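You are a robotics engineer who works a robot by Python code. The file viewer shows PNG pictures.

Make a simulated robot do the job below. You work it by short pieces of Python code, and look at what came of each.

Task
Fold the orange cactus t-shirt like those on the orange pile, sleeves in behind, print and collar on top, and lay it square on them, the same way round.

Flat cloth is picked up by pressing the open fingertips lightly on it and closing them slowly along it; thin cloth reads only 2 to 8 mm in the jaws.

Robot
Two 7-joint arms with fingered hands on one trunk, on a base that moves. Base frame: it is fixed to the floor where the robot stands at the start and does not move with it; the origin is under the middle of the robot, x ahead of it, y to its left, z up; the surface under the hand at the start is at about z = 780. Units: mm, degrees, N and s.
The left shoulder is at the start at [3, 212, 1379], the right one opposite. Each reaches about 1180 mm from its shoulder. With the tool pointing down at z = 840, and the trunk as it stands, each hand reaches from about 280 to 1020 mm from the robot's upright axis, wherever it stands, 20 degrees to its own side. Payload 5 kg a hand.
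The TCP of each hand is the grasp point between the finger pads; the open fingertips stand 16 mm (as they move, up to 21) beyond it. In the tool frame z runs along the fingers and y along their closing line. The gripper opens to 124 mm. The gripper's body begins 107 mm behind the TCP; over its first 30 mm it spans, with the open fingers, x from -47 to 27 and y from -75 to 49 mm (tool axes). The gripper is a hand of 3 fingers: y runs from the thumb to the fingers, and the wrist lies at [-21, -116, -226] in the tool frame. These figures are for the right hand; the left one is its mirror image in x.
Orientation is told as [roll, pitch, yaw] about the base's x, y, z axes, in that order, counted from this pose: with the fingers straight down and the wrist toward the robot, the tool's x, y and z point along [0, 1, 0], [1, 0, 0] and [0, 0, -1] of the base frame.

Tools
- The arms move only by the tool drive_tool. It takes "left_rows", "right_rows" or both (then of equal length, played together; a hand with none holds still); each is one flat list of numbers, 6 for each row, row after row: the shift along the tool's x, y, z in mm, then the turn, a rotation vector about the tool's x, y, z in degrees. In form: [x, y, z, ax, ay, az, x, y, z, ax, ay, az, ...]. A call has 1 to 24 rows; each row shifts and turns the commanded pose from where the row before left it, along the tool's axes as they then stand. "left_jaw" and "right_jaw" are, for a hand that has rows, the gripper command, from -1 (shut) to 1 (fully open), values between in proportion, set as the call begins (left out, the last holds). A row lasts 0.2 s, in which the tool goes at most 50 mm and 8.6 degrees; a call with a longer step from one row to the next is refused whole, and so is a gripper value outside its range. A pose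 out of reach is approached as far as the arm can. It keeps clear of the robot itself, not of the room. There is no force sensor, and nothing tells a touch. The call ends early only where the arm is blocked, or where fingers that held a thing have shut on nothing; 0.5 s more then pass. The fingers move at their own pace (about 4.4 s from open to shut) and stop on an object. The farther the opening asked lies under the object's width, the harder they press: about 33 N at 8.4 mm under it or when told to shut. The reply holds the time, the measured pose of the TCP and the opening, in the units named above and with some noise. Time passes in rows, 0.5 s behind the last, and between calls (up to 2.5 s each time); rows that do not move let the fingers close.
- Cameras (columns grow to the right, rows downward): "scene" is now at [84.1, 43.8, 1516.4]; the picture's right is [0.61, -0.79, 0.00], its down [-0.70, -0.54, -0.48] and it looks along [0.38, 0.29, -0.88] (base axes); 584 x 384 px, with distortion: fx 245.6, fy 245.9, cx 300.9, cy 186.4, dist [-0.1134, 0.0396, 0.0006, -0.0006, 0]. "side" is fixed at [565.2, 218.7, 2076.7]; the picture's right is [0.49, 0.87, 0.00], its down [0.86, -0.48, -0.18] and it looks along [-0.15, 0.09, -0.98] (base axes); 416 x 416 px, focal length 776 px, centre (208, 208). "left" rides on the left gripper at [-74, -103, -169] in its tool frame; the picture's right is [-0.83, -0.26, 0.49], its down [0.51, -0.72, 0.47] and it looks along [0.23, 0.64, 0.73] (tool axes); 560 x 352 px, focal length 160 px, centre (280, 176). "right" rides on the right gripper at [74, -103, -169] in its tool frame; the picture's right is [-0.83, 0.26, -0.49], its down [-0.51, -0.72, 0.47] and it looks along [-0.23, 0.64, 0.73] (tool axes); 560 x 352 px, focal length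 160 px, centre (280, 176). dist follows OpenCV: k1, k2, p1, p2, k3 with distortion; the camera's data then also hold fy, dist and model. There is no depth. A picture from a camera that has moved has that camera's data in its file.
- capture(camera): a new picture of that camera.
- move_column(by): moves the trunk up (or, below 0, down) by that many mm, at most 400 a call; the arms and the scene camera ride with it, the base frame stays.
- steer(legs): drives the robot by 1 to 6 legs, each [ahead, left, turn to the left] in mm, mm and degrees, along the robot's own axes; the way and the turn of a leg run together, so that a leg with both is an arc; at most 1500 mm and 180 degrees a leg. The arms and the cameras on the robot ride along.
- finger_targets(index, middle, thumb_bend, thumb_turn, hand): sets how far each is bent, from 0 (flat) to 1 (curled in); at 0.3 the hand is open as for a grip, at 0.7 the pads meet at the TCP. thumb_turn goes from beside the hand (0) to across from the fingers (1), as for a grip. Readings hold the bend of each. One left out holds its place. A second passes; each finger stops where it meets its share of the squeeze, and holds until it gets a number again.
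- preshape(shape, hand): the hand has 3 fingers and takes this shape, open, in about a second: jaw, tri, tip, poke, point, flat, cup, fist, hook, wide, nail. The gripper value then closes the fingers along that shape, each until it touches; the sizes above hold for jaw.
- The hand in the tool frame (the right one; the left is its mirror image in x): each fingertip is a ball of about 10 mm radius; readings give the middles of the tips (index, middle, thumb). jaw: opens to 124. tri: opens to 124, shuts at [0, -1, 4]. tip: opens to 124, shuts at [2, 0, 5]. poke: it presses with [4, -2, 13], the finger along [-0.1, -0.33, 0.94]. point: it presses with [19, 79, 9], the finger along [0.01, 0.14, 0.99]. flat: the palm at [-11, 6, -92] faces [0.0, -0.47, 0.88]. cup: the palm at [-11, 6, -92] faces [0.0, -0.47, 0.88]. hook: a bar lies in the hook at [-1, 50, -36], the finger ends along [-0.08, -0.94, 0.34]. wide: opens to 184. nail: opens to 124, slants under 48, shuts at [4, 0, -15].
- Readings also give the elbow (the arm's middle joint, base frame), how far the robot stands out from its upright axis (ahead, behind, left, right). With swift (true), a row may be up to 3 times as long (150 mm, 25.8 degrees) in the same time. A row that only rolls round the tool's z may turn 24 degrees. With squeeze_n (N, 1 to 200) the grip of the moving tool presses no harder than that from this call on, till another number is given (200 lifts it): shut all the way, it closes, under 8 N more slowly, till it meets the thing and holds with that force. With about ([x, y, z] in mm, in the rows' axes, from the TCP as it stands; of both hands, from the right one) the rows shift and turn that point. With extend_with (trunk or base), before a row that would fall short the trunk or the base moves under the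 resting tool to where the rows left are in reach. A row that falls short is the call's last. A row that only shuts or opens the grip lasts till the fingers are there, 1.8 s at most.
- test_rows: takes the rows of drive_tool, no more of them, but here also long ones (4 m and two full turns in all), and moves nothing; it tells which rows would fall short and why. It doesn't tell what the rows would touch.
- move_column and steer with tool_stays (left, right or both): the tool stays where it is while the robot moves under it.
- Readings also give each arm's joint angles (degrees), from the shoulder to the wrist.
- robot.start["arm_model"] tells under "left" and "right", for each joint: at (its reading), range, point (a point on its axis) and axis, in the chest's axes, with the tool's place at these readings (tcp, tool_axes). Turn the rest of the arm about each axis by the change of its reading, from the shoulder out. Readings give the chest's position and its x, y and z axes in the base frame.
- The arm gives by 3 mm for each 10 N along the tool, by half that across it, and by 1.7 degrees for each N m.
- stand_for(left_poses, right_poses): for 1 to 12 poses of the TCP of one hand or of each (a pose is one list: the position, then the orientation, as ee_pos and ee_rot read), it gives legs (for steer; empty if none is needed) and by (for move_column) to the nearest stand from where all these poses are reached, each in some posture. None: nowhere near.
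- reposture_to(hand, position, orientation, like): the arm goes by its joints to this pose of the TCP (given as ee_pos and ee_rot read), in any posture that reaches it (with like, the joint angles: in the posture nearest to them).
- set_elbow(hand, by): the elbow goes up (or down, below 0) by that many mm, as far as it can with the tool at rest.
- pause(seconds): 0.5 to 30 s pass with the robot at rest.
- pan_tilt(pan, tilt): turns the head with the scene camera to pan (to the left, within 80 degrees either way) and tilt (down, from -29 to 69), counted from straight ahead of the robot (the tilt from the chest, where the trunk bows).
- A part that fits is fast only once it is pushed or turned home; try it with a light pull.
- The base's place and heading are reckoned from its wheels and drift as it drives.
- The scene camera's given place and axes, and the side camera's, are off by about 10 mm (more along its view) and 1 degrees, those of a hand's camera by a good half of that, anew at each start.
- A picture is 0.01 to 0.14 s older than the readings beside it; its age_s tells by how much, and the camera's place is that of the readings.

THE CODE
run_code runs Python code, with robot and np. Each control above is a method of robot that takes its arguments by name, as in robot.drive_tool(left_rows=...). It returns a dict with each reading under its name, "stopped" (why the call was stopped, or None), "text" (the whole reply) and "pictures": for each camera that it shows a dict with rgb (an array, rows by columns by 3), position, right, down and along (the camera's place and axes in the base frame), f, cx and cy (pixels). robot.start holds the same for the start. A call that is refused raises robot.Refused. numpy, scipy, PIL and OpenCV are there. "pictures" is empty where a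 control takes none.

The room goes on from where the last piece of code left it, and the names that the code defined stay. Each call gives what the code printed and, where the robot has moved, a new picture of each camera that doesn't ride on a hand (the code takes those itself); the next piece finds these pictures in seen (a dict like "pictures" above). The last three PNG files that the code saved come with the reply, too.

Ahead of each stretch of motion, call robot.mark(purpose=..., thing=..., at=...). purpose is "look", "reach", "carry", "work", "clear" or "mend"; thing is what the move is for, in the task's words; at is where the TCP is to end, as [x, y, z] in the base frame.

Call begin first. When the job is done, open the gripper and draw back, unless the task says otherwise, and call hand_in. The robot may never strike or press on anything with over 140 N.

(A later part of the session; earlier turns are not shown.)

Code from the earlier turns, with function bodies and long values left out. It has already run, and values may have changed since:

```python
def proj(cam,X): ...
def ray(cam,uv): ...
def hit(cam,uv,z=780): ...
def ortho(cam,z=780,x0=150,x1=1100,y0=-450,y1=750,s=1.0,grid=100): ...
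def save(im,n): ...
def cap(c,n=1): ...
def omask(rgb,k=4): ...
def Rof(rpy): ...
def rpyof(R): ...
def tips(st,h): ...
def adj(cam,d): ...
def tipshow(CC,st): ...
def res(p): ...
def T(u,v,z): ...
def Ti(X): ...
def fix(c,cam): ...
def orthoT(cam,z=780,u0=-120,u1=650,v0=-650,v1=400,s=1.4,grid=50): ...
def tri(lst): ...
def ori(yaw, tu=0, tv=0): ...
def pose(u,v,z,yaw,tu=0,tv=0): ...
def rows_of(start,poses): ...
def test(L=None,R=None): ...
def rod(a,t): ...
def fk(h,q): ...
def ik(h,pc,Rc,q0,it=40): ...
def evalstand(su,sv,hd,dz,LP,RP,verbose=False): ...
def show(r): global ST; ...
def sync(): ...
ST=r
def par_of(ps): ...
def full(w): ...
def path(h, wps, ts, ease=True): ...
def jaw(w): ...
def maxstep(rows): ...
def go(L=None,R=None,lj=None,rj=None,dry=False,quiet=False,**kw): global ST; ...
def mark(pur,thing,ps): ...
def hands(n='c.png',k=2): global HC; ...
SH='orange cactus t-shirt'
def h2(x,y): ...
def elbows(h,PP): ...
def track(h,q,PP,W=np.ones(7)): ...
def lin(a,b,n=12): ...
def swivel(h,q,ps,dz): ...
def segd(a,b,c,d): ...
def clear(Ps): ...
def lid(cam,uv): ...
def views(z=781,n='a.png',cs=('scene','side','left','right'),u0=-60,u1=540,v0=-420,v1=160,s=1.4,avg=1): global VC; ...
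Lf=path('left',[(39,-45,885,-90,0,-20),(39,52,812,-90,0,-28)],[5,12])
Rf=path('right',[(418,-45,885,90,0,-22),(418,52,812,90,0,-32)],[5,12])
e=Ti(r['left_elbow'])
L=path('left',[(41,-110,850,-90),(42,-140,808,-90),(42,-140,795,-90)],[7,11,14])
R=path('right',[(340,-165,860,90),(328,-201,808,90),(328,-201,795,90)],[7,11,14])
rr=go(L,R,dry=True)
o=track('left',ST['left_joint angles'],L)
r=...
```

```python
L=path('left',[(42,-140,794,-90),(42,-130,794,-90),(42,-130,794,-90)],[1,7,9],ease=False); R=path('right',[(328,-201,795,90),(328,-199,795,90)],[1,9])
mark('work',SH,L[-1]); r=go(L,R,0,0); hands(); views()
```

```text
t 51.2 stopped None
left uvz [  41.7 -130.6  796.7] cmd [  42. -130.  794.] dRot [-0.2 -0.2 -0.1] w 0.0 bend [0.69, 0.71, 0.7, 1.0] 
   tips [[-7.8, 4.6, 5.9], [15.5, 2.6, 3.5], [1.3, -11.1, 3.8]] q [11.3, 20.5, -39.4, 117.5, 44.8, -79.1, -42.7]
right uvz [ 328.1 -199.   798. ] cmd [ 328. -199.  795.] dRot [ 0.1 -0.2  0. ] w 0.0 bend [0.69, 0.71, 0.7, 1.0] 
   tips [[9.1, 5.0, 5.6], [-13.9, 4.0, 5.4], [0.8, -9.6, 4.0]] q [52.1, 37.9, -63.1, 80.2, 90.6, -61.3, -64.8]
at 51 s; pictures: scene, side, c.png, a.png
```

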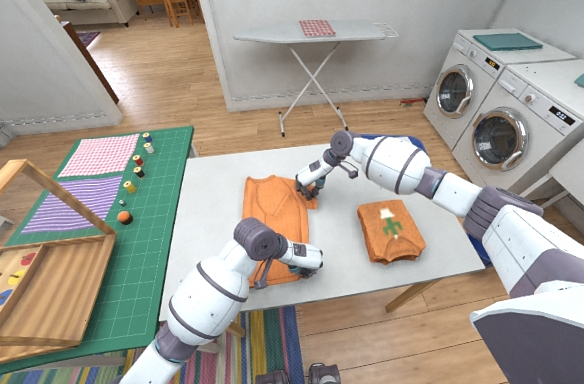

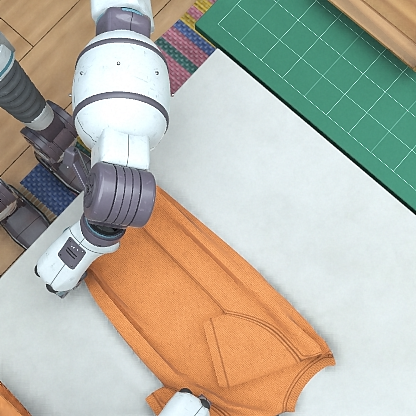

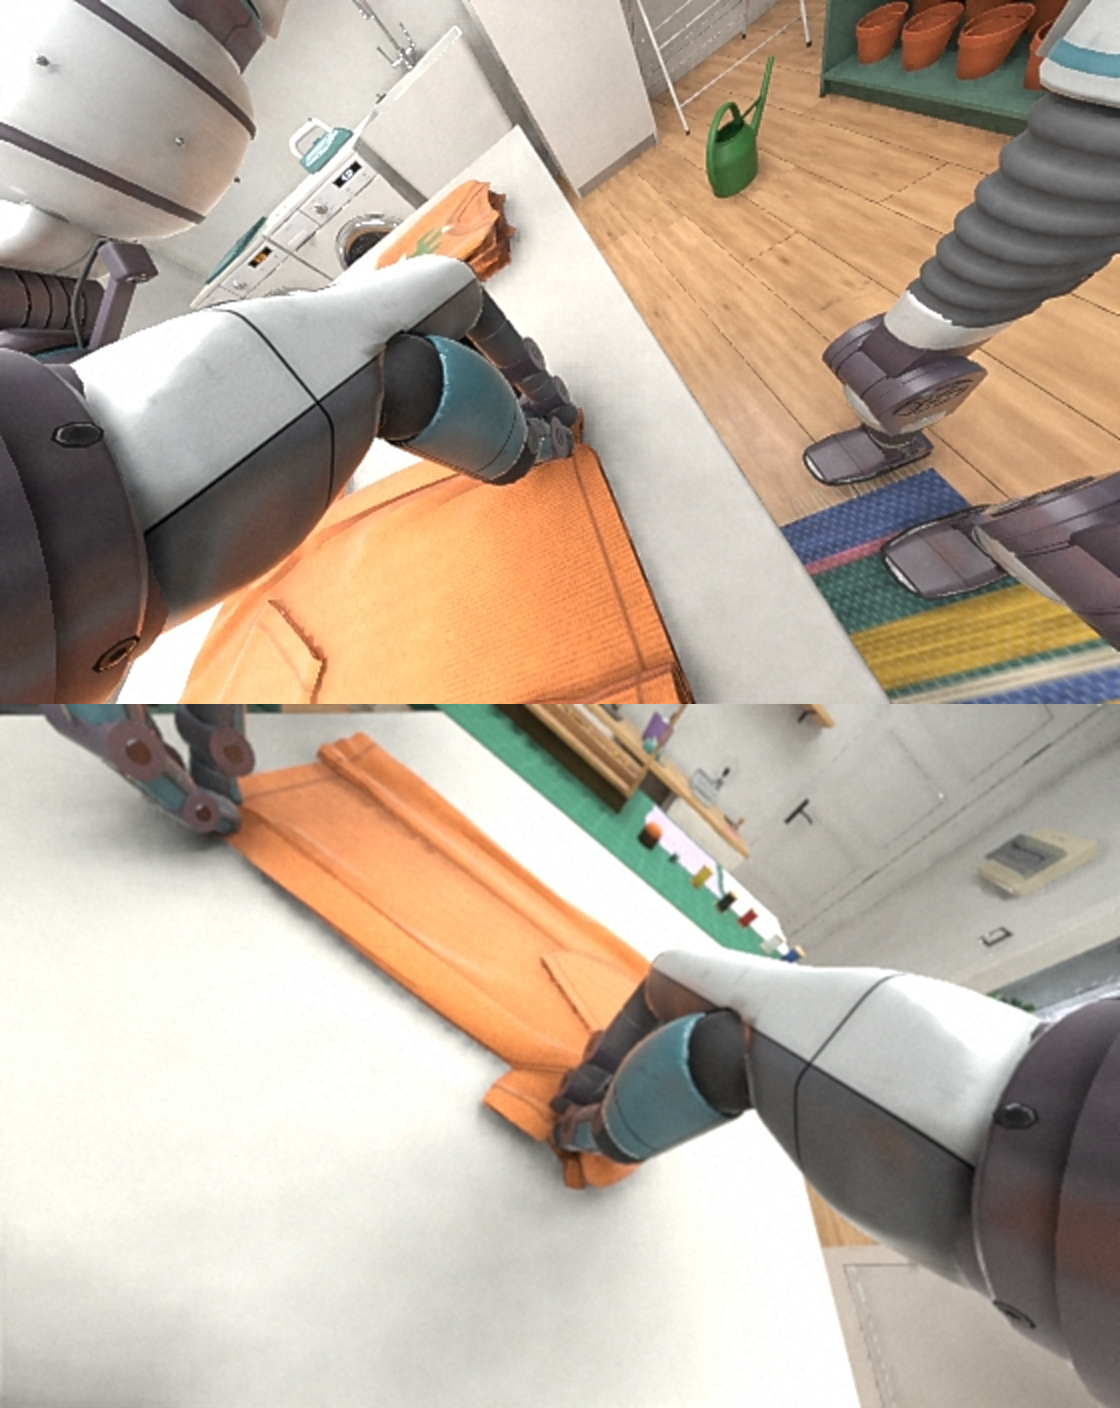

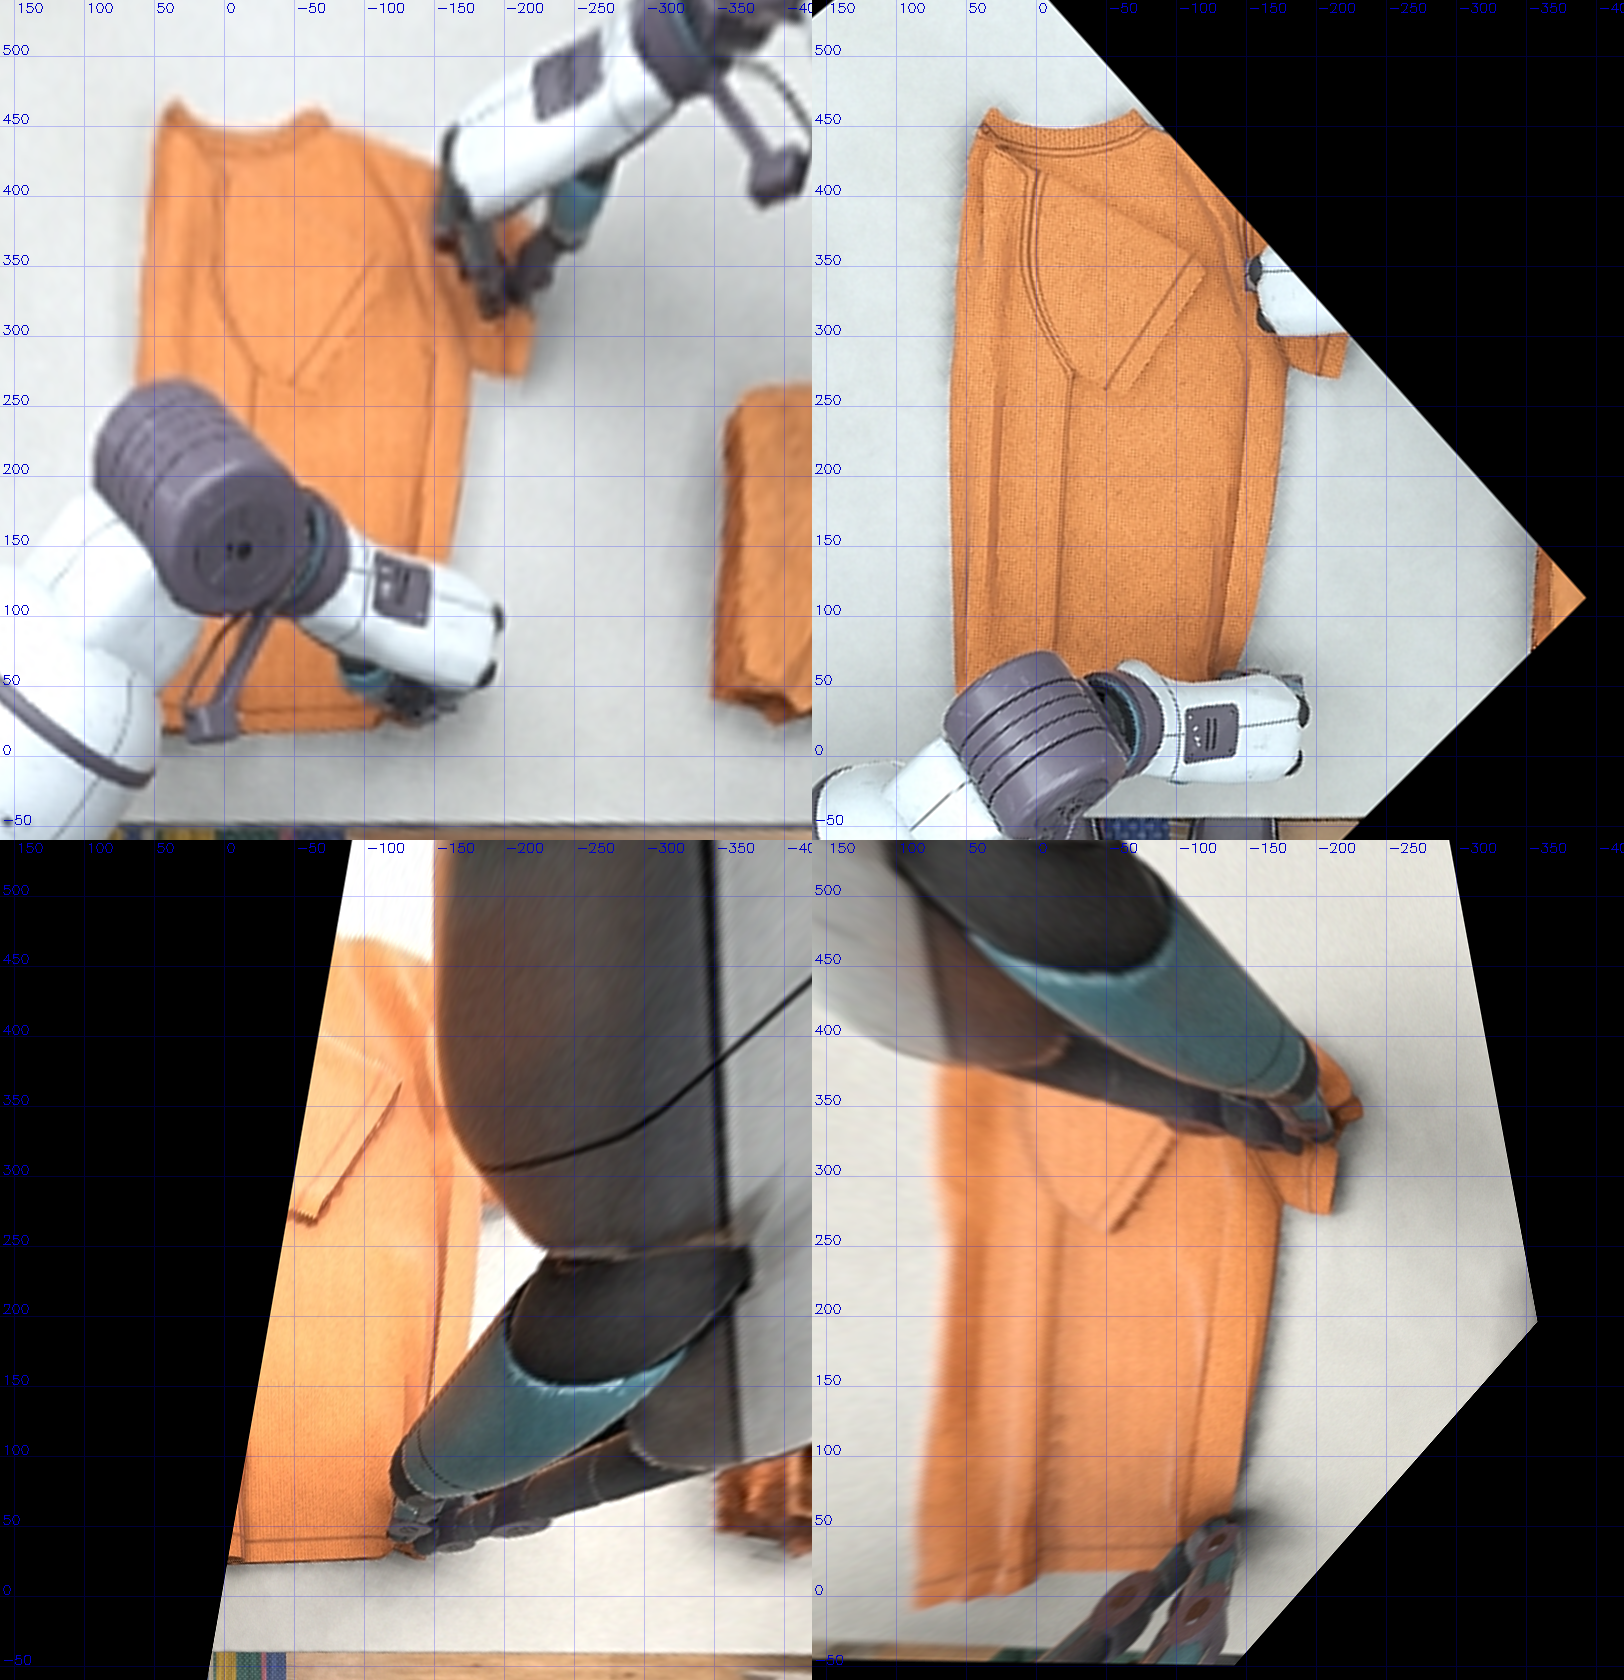

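```python
Lf=path('left',[(41,-122,822,-90,0,-6),(41,-100,840,-90,0,-18),(41,-74,828,-90,0,-31),(41,-62,812,-90,0,-38)],[5,10,15,20])
Rf=path('right',[(328,-175,848,90,0,-8),(329,-118,886,90,0,-22),(329,-58,852,90,0,-38),(329,-24,813,90,0,-45)],[5,10,15,20])
rr=go(Lf,Rf,dry=True)
o=track('left',ST['left_joint angles'],Lf); print([round(clear(x[1])) for x in o],[x[0].round().tolist() for x in o[::4]])
if 'short' not in rr['text']:
    mark('work',SH,Rf[-1]); r=go(Lf[:12],Rf[:12]); print(Ti(r['left_elbow'])); hands(); views()
```

```text
{'left_rows': (np.float64(7.6), np.float64(2.8)), 'right_rows': (np.float64(15.4), np.float64(3.6))}
[('every row is in reach', '')]
[246, 245, 244, 242, 241, 239, 237, 234, 232, 229, 227, 225, 224, 223, 222, 222, 222, 223, 223, 223] [[11.0, 21.0, -39.0, 118.0, 45.0, -79.0, -43.0], [10.0, 22.0, -36.0, 120.0, 51.0, -77.0, -45.0], [6.0, 25.0, -30.0, 121.0, 63.0, -71.0, -52.0], [2.0, 27.0, -24.0, 117.0, 78.0, -66.0, -65.0], [-1.0, 27.0, -20.0, 112.0, 90.0, -66.0, -77.0]]
t 54.1 stopped None
left uvz [ 41.  -87.7 837.3] cmd [ 41.  -89.  837.1] dRot [-0.   0.1 -0.1] w 0.0 bend [0.69, 0.71, 0.7, 1.0] 
   tips [[-7.8, 4.6, 5.9], [15.5, 2.6, 3.5], [1.3, -11.1, 3.8]] q [3.0, 27.1, -25.9, 118.4, 73.7, -67.1, -61.1]
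right uvz [328.8 -91.9 877.8] cmd [329.  -92.6 877.5] dRot [-0.3  0.2 -0.1] w 0.0 bend [0.68, 0.71, 0.7, 1.0] 
   tips [[9.1, 5.0, 5.6], [-13.9, 4.0, 5.4], [0.8, -9.6, 4.0]] q [67.6, 23.6, -77.0, 84.0, 67.9, -81.1, -32.4]
[-306.8775806   347.25706743  944.1       ]
at 54 s; pictures: scene, side, c.png, a.png
```

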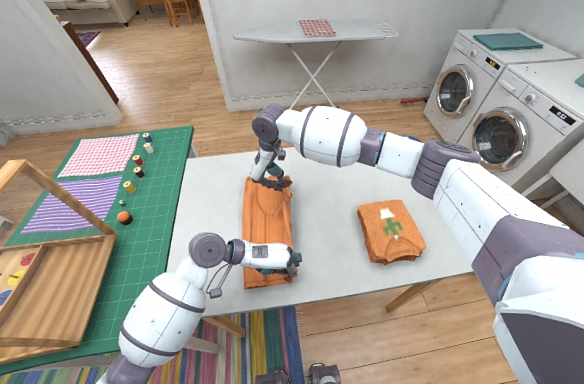

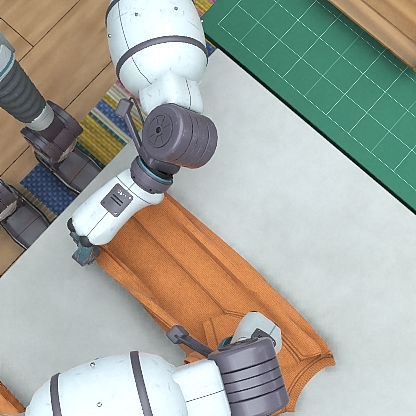

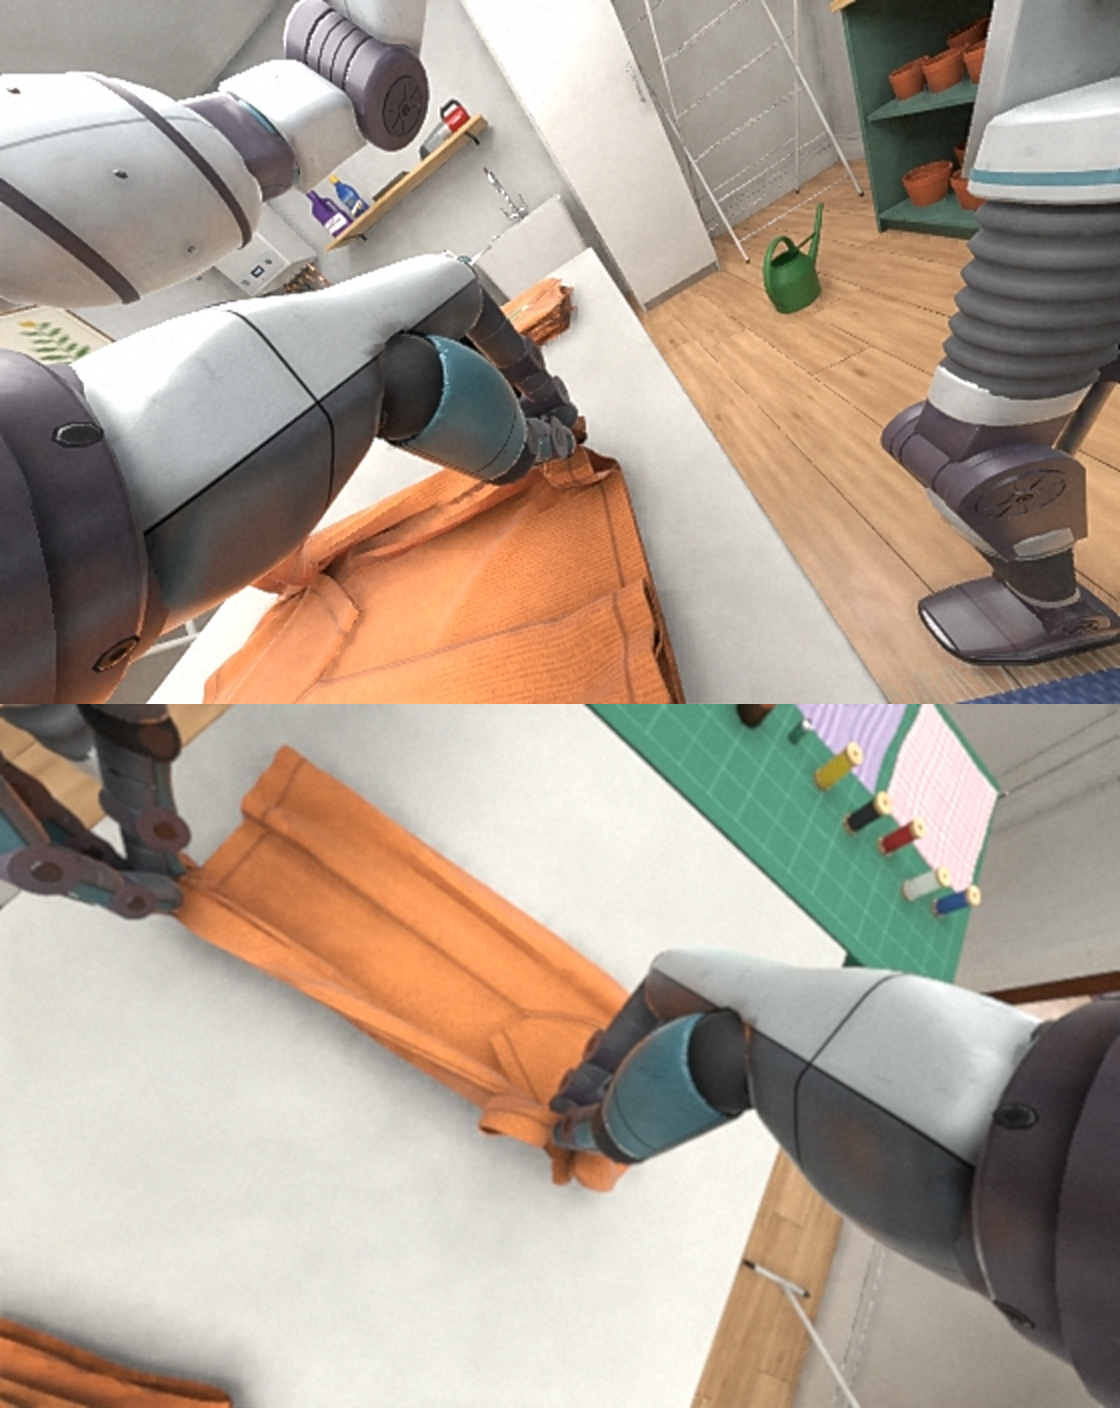

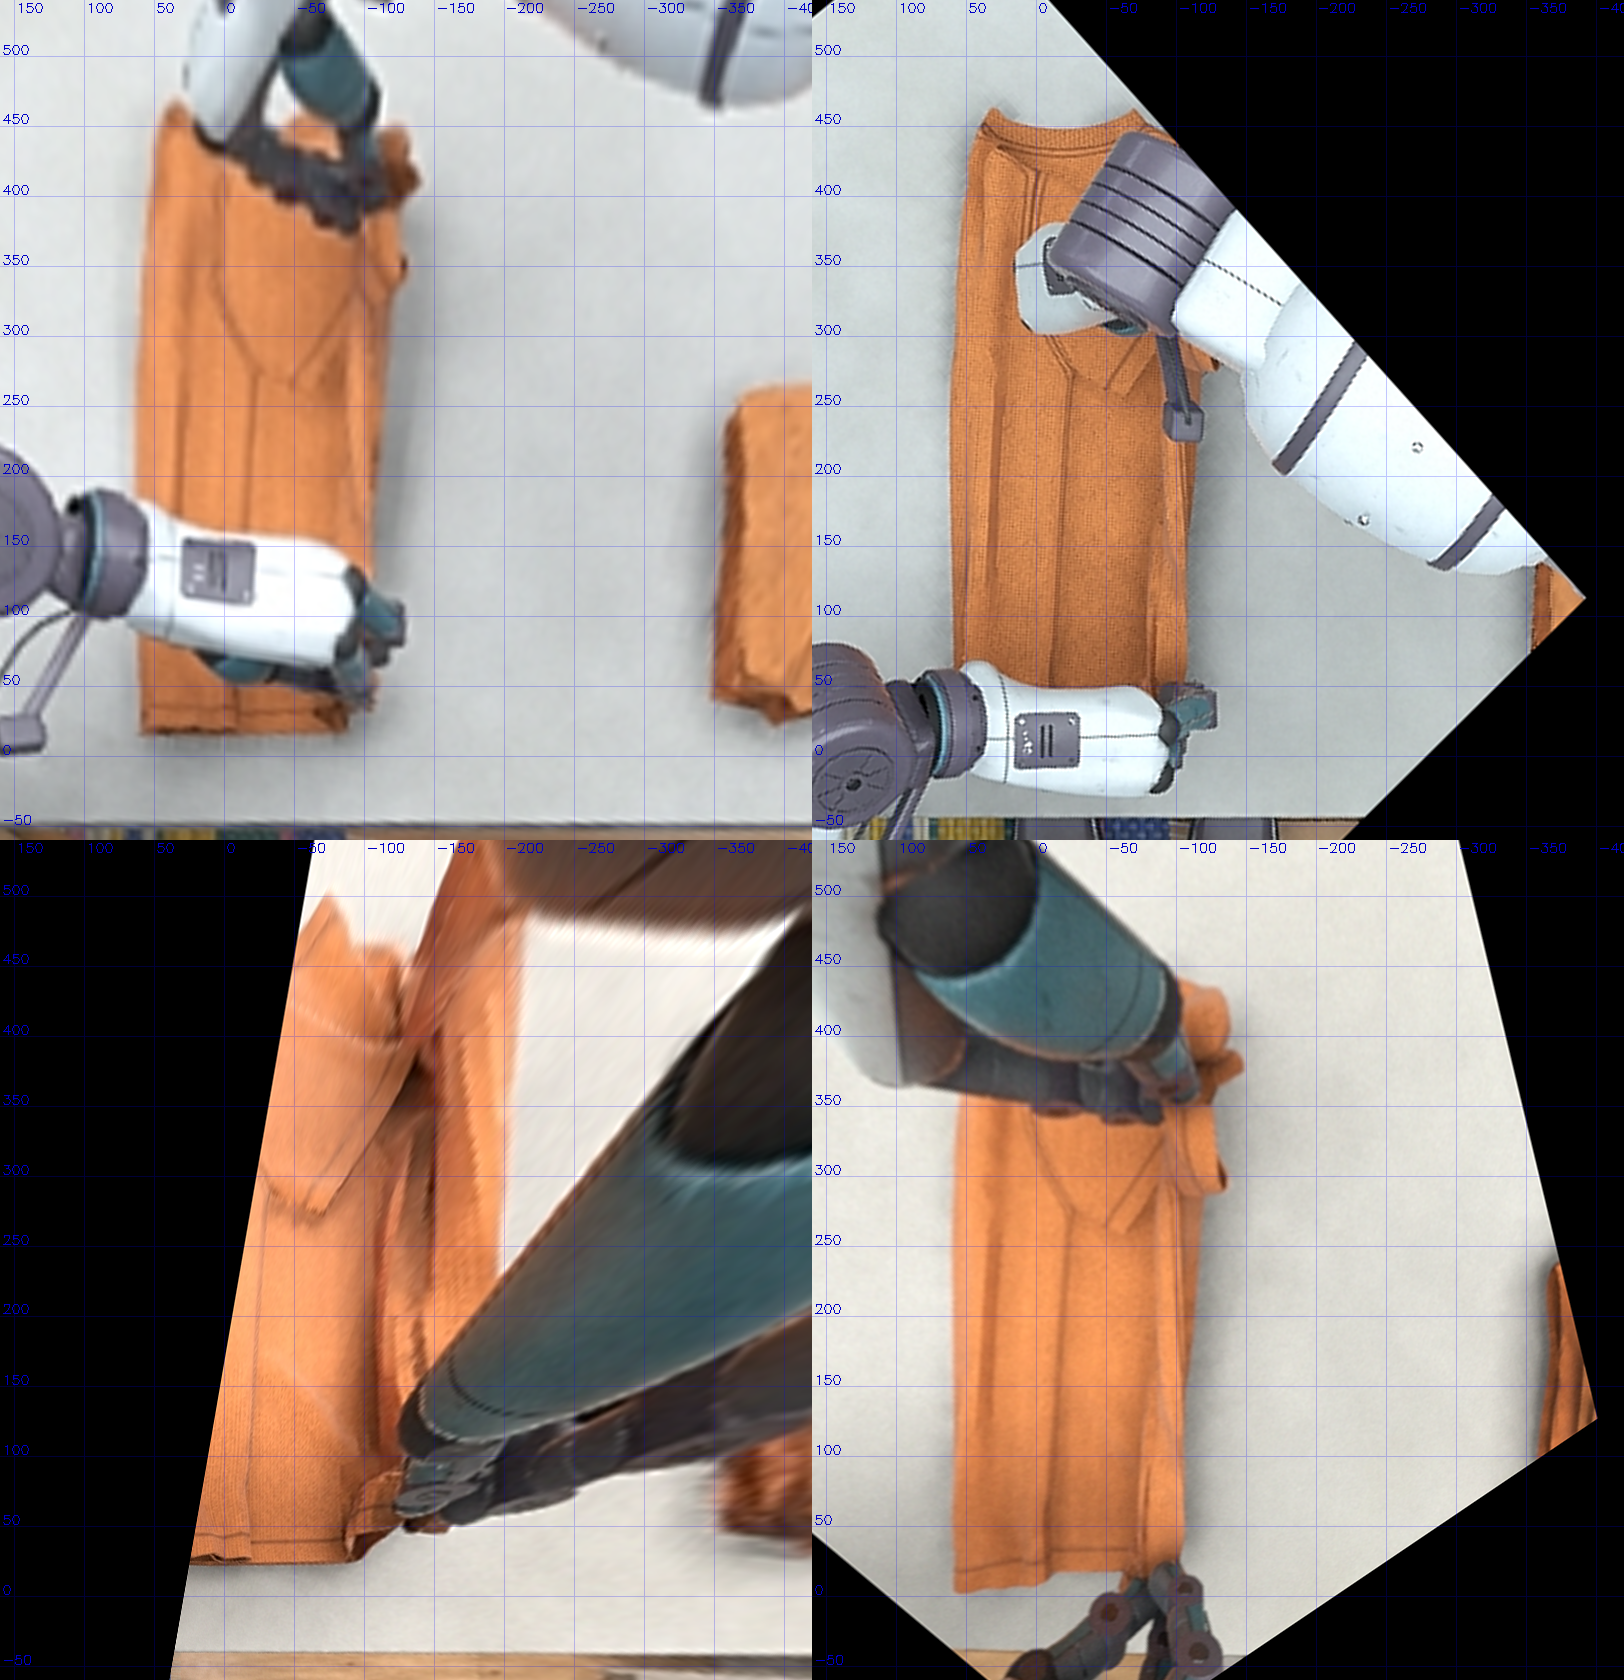

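```python
r=go(Lf[12:],Rf[12:]); print(Ti(r['left_elbow'])); hands(); views(u0=-20,u1=500,v0=-220,v1=140,s=1.9)
```

```text
t 56.3 stopped None
left uvz [ 40.5 -61.7 812.1] cmd [ 41. -62. 812.] dRot [ 0.3 -0.  -0.1] w 0.0 bend [0.69, 0.71, 0.7, 1.0] 
   tips [[-7.8, 4.6, 5.9], [15.5, 2.6, 3.5], [1.3, -9.5, 4.2]] q [-2.1, 26.4, -19.4, 109.2, 94.1, -66.0, -81.8]
right uvz [328.7 -23.6 812.5] cmd [329. -24. 813.] dRot [ 0.2 -0.2 -0.2] w 0.0 bend [0.68, 0.71, 0.7, 1.0] 
   tips [[9.1, 5.0, 5.6], [-13.9, 4.0, 5.4], [0.8, -9.6, 4.0]] q [68.2, 7.5, -86.1, 66.9, 59.8, -85.9, -28.4]
[-343.24000355  344.67362076  944.9       ]
at 56 s; pictures: scene, side, c.png, a.png
```

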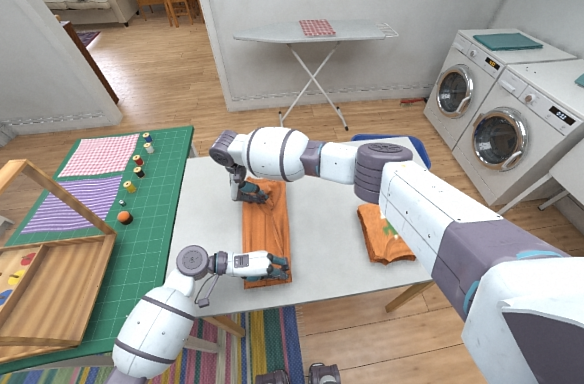

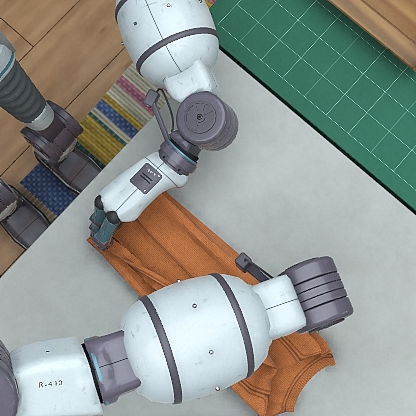

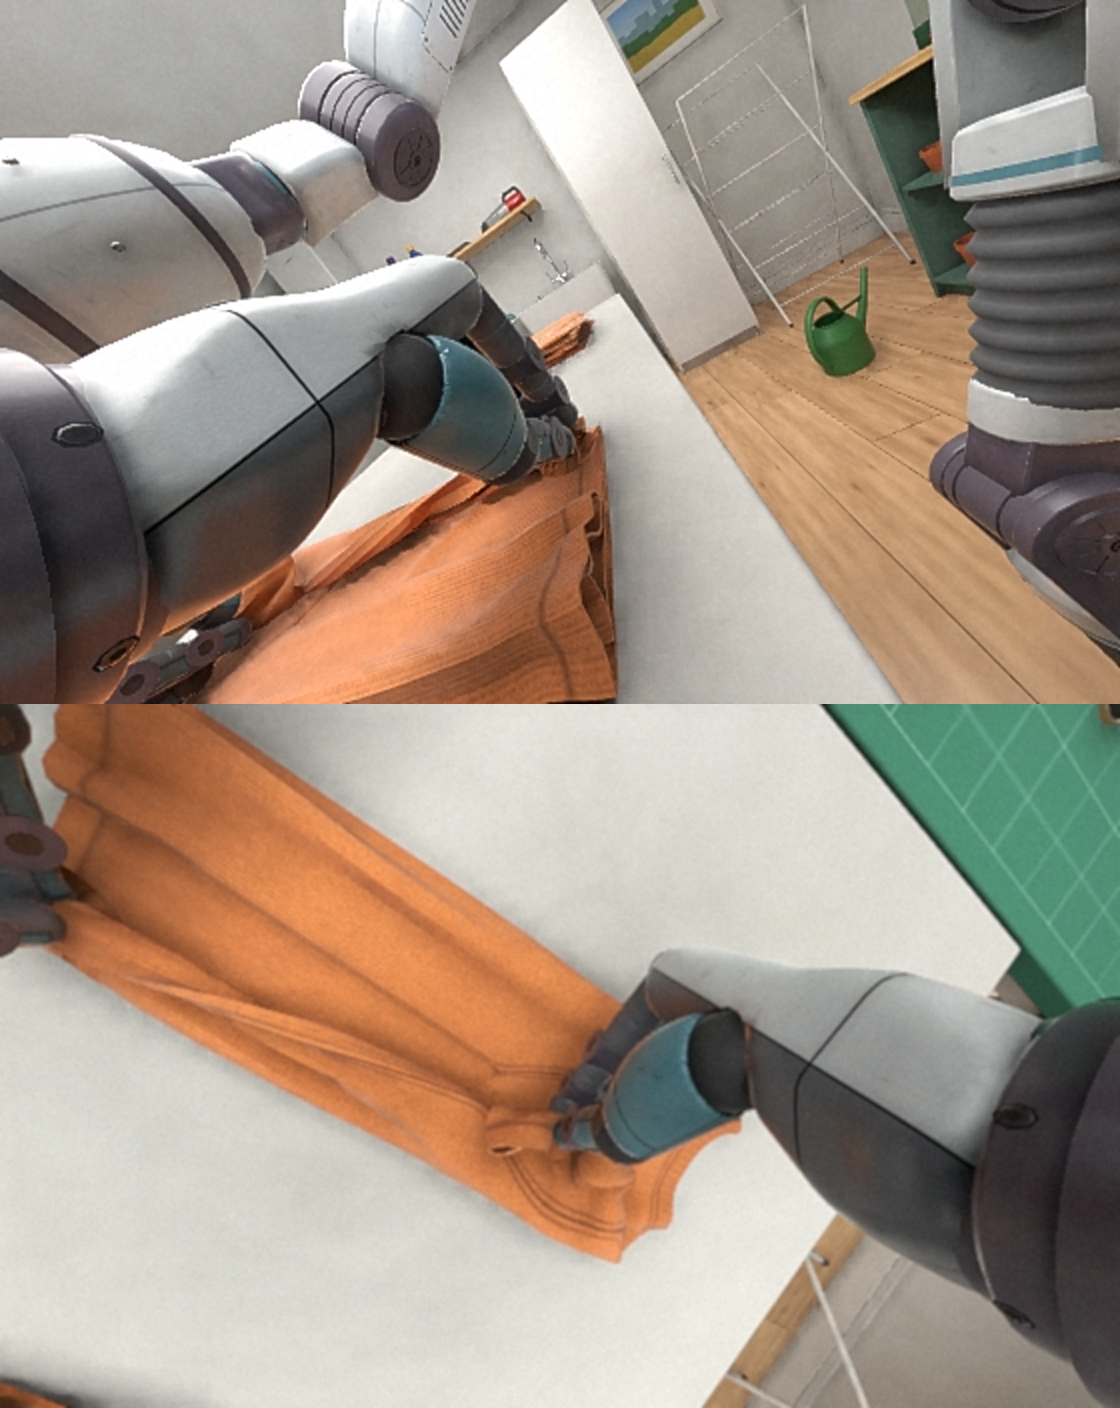

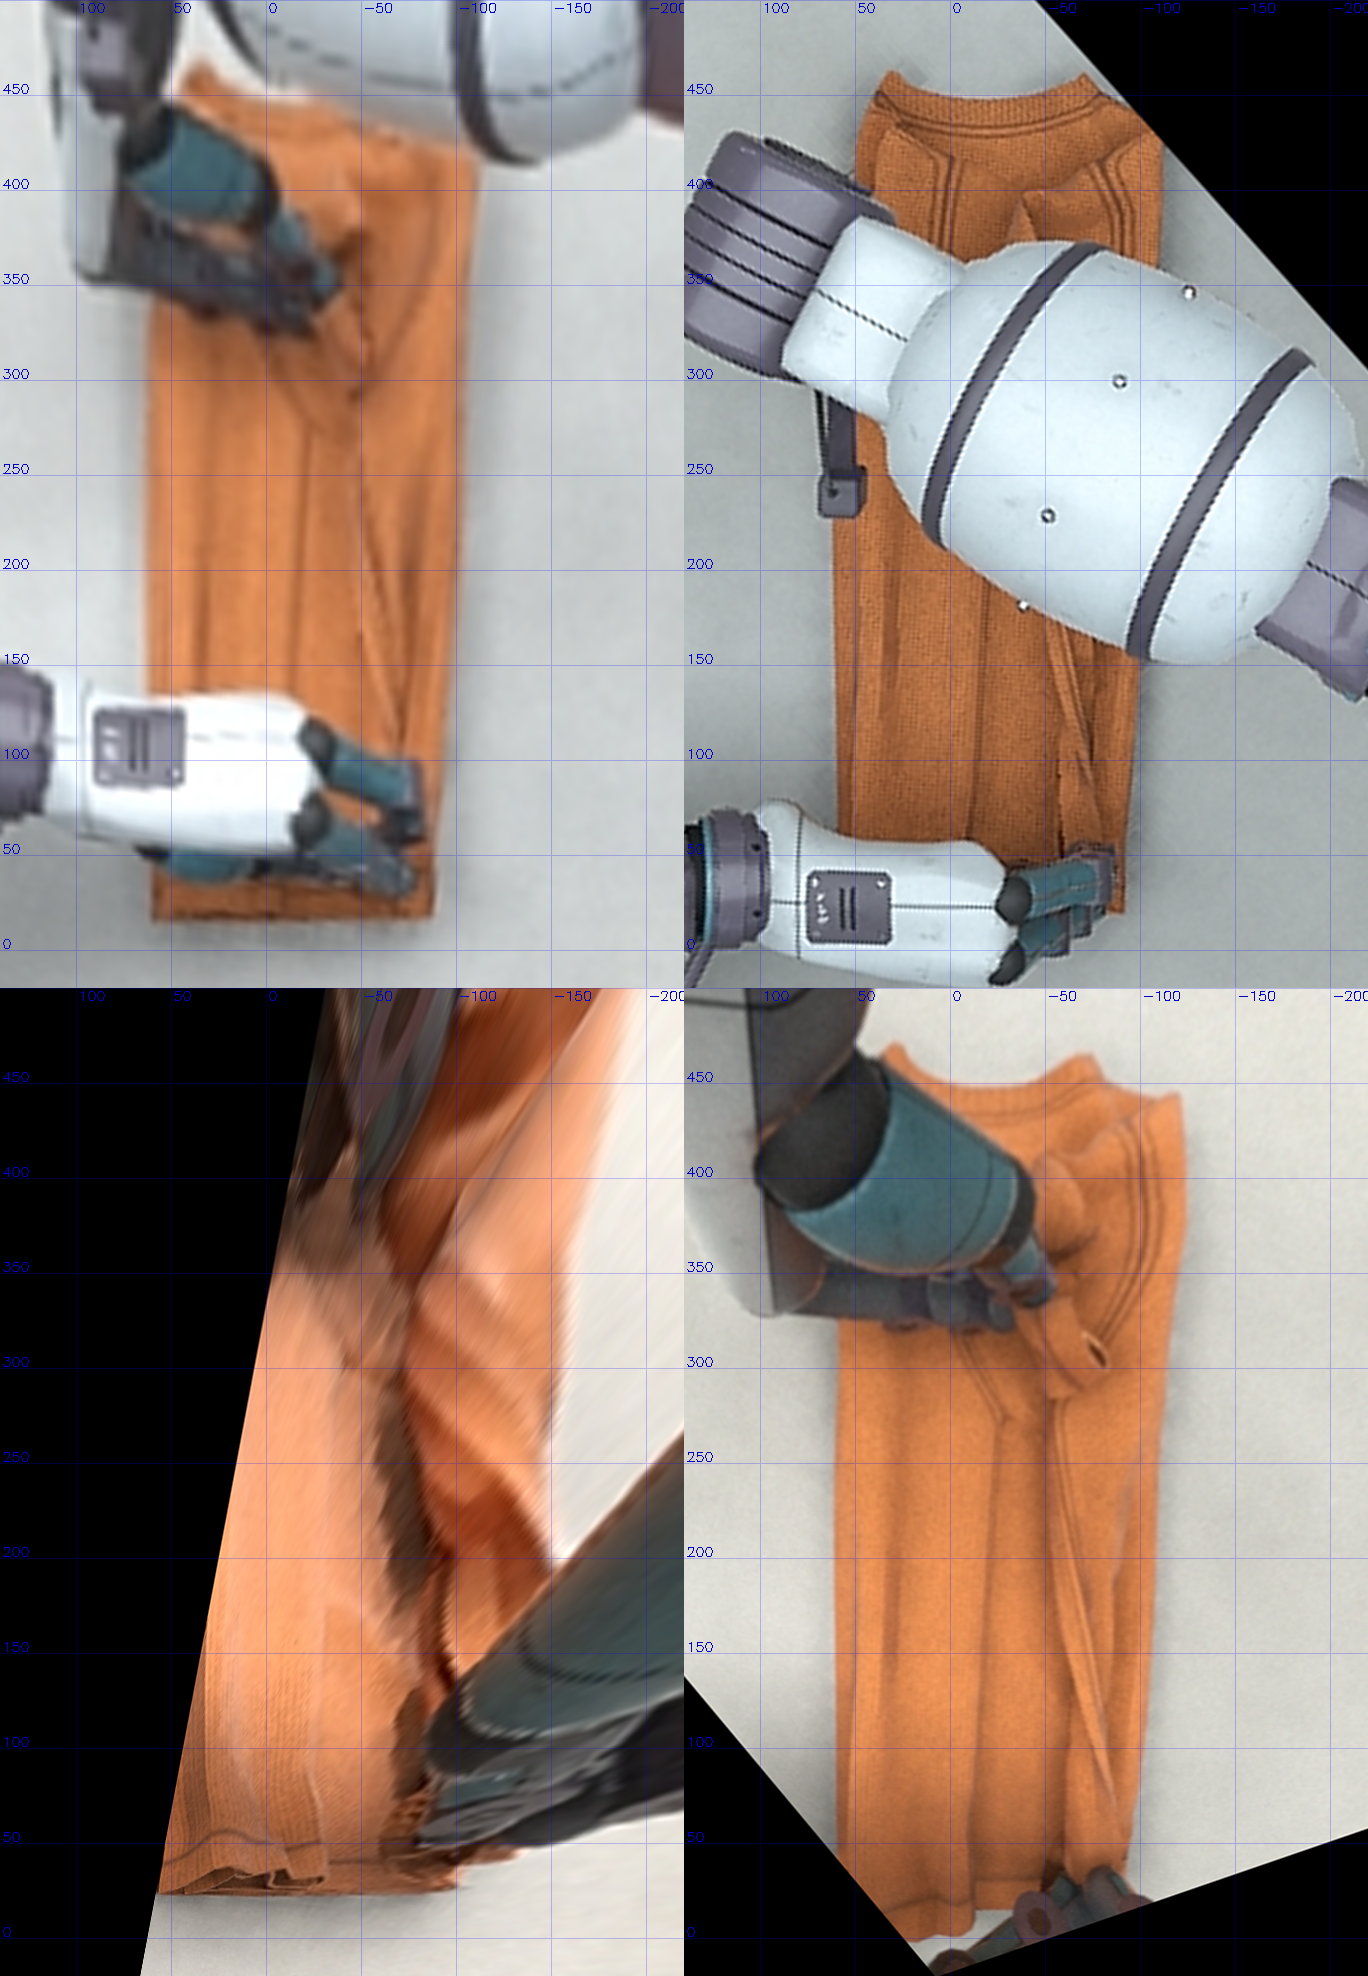

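```python
L=path('left',[(41,-62,812,-90,0,-38),(41,-58,813,-90,0,-37),(41,-32,822,-90,0,-25),(60,-5,880,-90,0,-12)],[2,7,12,17]); R=path('right',[(329,-24,813,90,0,-45),(329,-19,814,90,0,-44),(330,15,826,90,0,-30),(350,20,890,90,0,-12)],[2,7,12,17])
rr=go(L,R,dry=True)
o=track('left',ST['left_joint angles'],L); print([round(clear(x[1])) for x in o],[x[0].round().tolist() for x in o[::4]])
if 'short' not in rr['text']:
    mark('clear',SH,L[-1]); r=go(L,R,42,42); print(Ti(r['left_elbow'])); hands(); views(u0=-20,u1=500,v0=-220,v1=140,s=1.7)
```

```text
{'left_rows': (np.float64(18.6), np.float64(3.4)), 'right_rows': (np.float64(18.9), np.float64(4.7))}
[('every row is in reach', '')]
[221, 221, 221, 221, 220, 219, 218, 215, 210, 204, 198, 192, 185, 176, 165, 157, 154] [[-2.0, 26.0, -19.0, 109.0, 94.0, -66.0, -82.0], [-2.0, 27.0, -19.0, 109.0, 94.0, -66.0, -82.0], [-2.0, 28.0, -20.0, 112.0, 90.0, -66.0, -78.0], [1.0, 32.0, -22.0, 118.0, 79.0, -67.0, -65.0], [8.0, 35.0, -23.0, 124.0, 72.0, -75.0, -51.0]]
t 61.3 stopped None
left uvz [ 60.2  -5.  880.7] cmd [ 60.  -5. 880.] dRot [-0.1 -0.   0.2] w 41.6 bend [0.56, 0.57, 0.57, 1.0] 
   tips [[-7.3, 30.9, 4.6], [15.6, 30.3, 5.0], [0.0, -32.1, 4.2]] q [7.8, 35.6, -23.9, 124.3, 72.0, -74.1, -51.0]
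right uvz [349.5  20.4 890.8] cmd [350.  20. 890.] dRot [ 0.1 -0.3  0. ] w 42.4 bend [0.56, 0.56, 0.56, 1.0] 
   tips [[7.7, 30.8, 5.6], [-16.0, 31.0, 5.8], [0.0, -31.9, 3.0]] q [64.6, 17.4, -70.3, 78.3, 73.0, -71.2, -37.3]
[-269.18050269  409.76770907  982.        ]
at 61 s; pictures: scene, side, c.png, a.png
```

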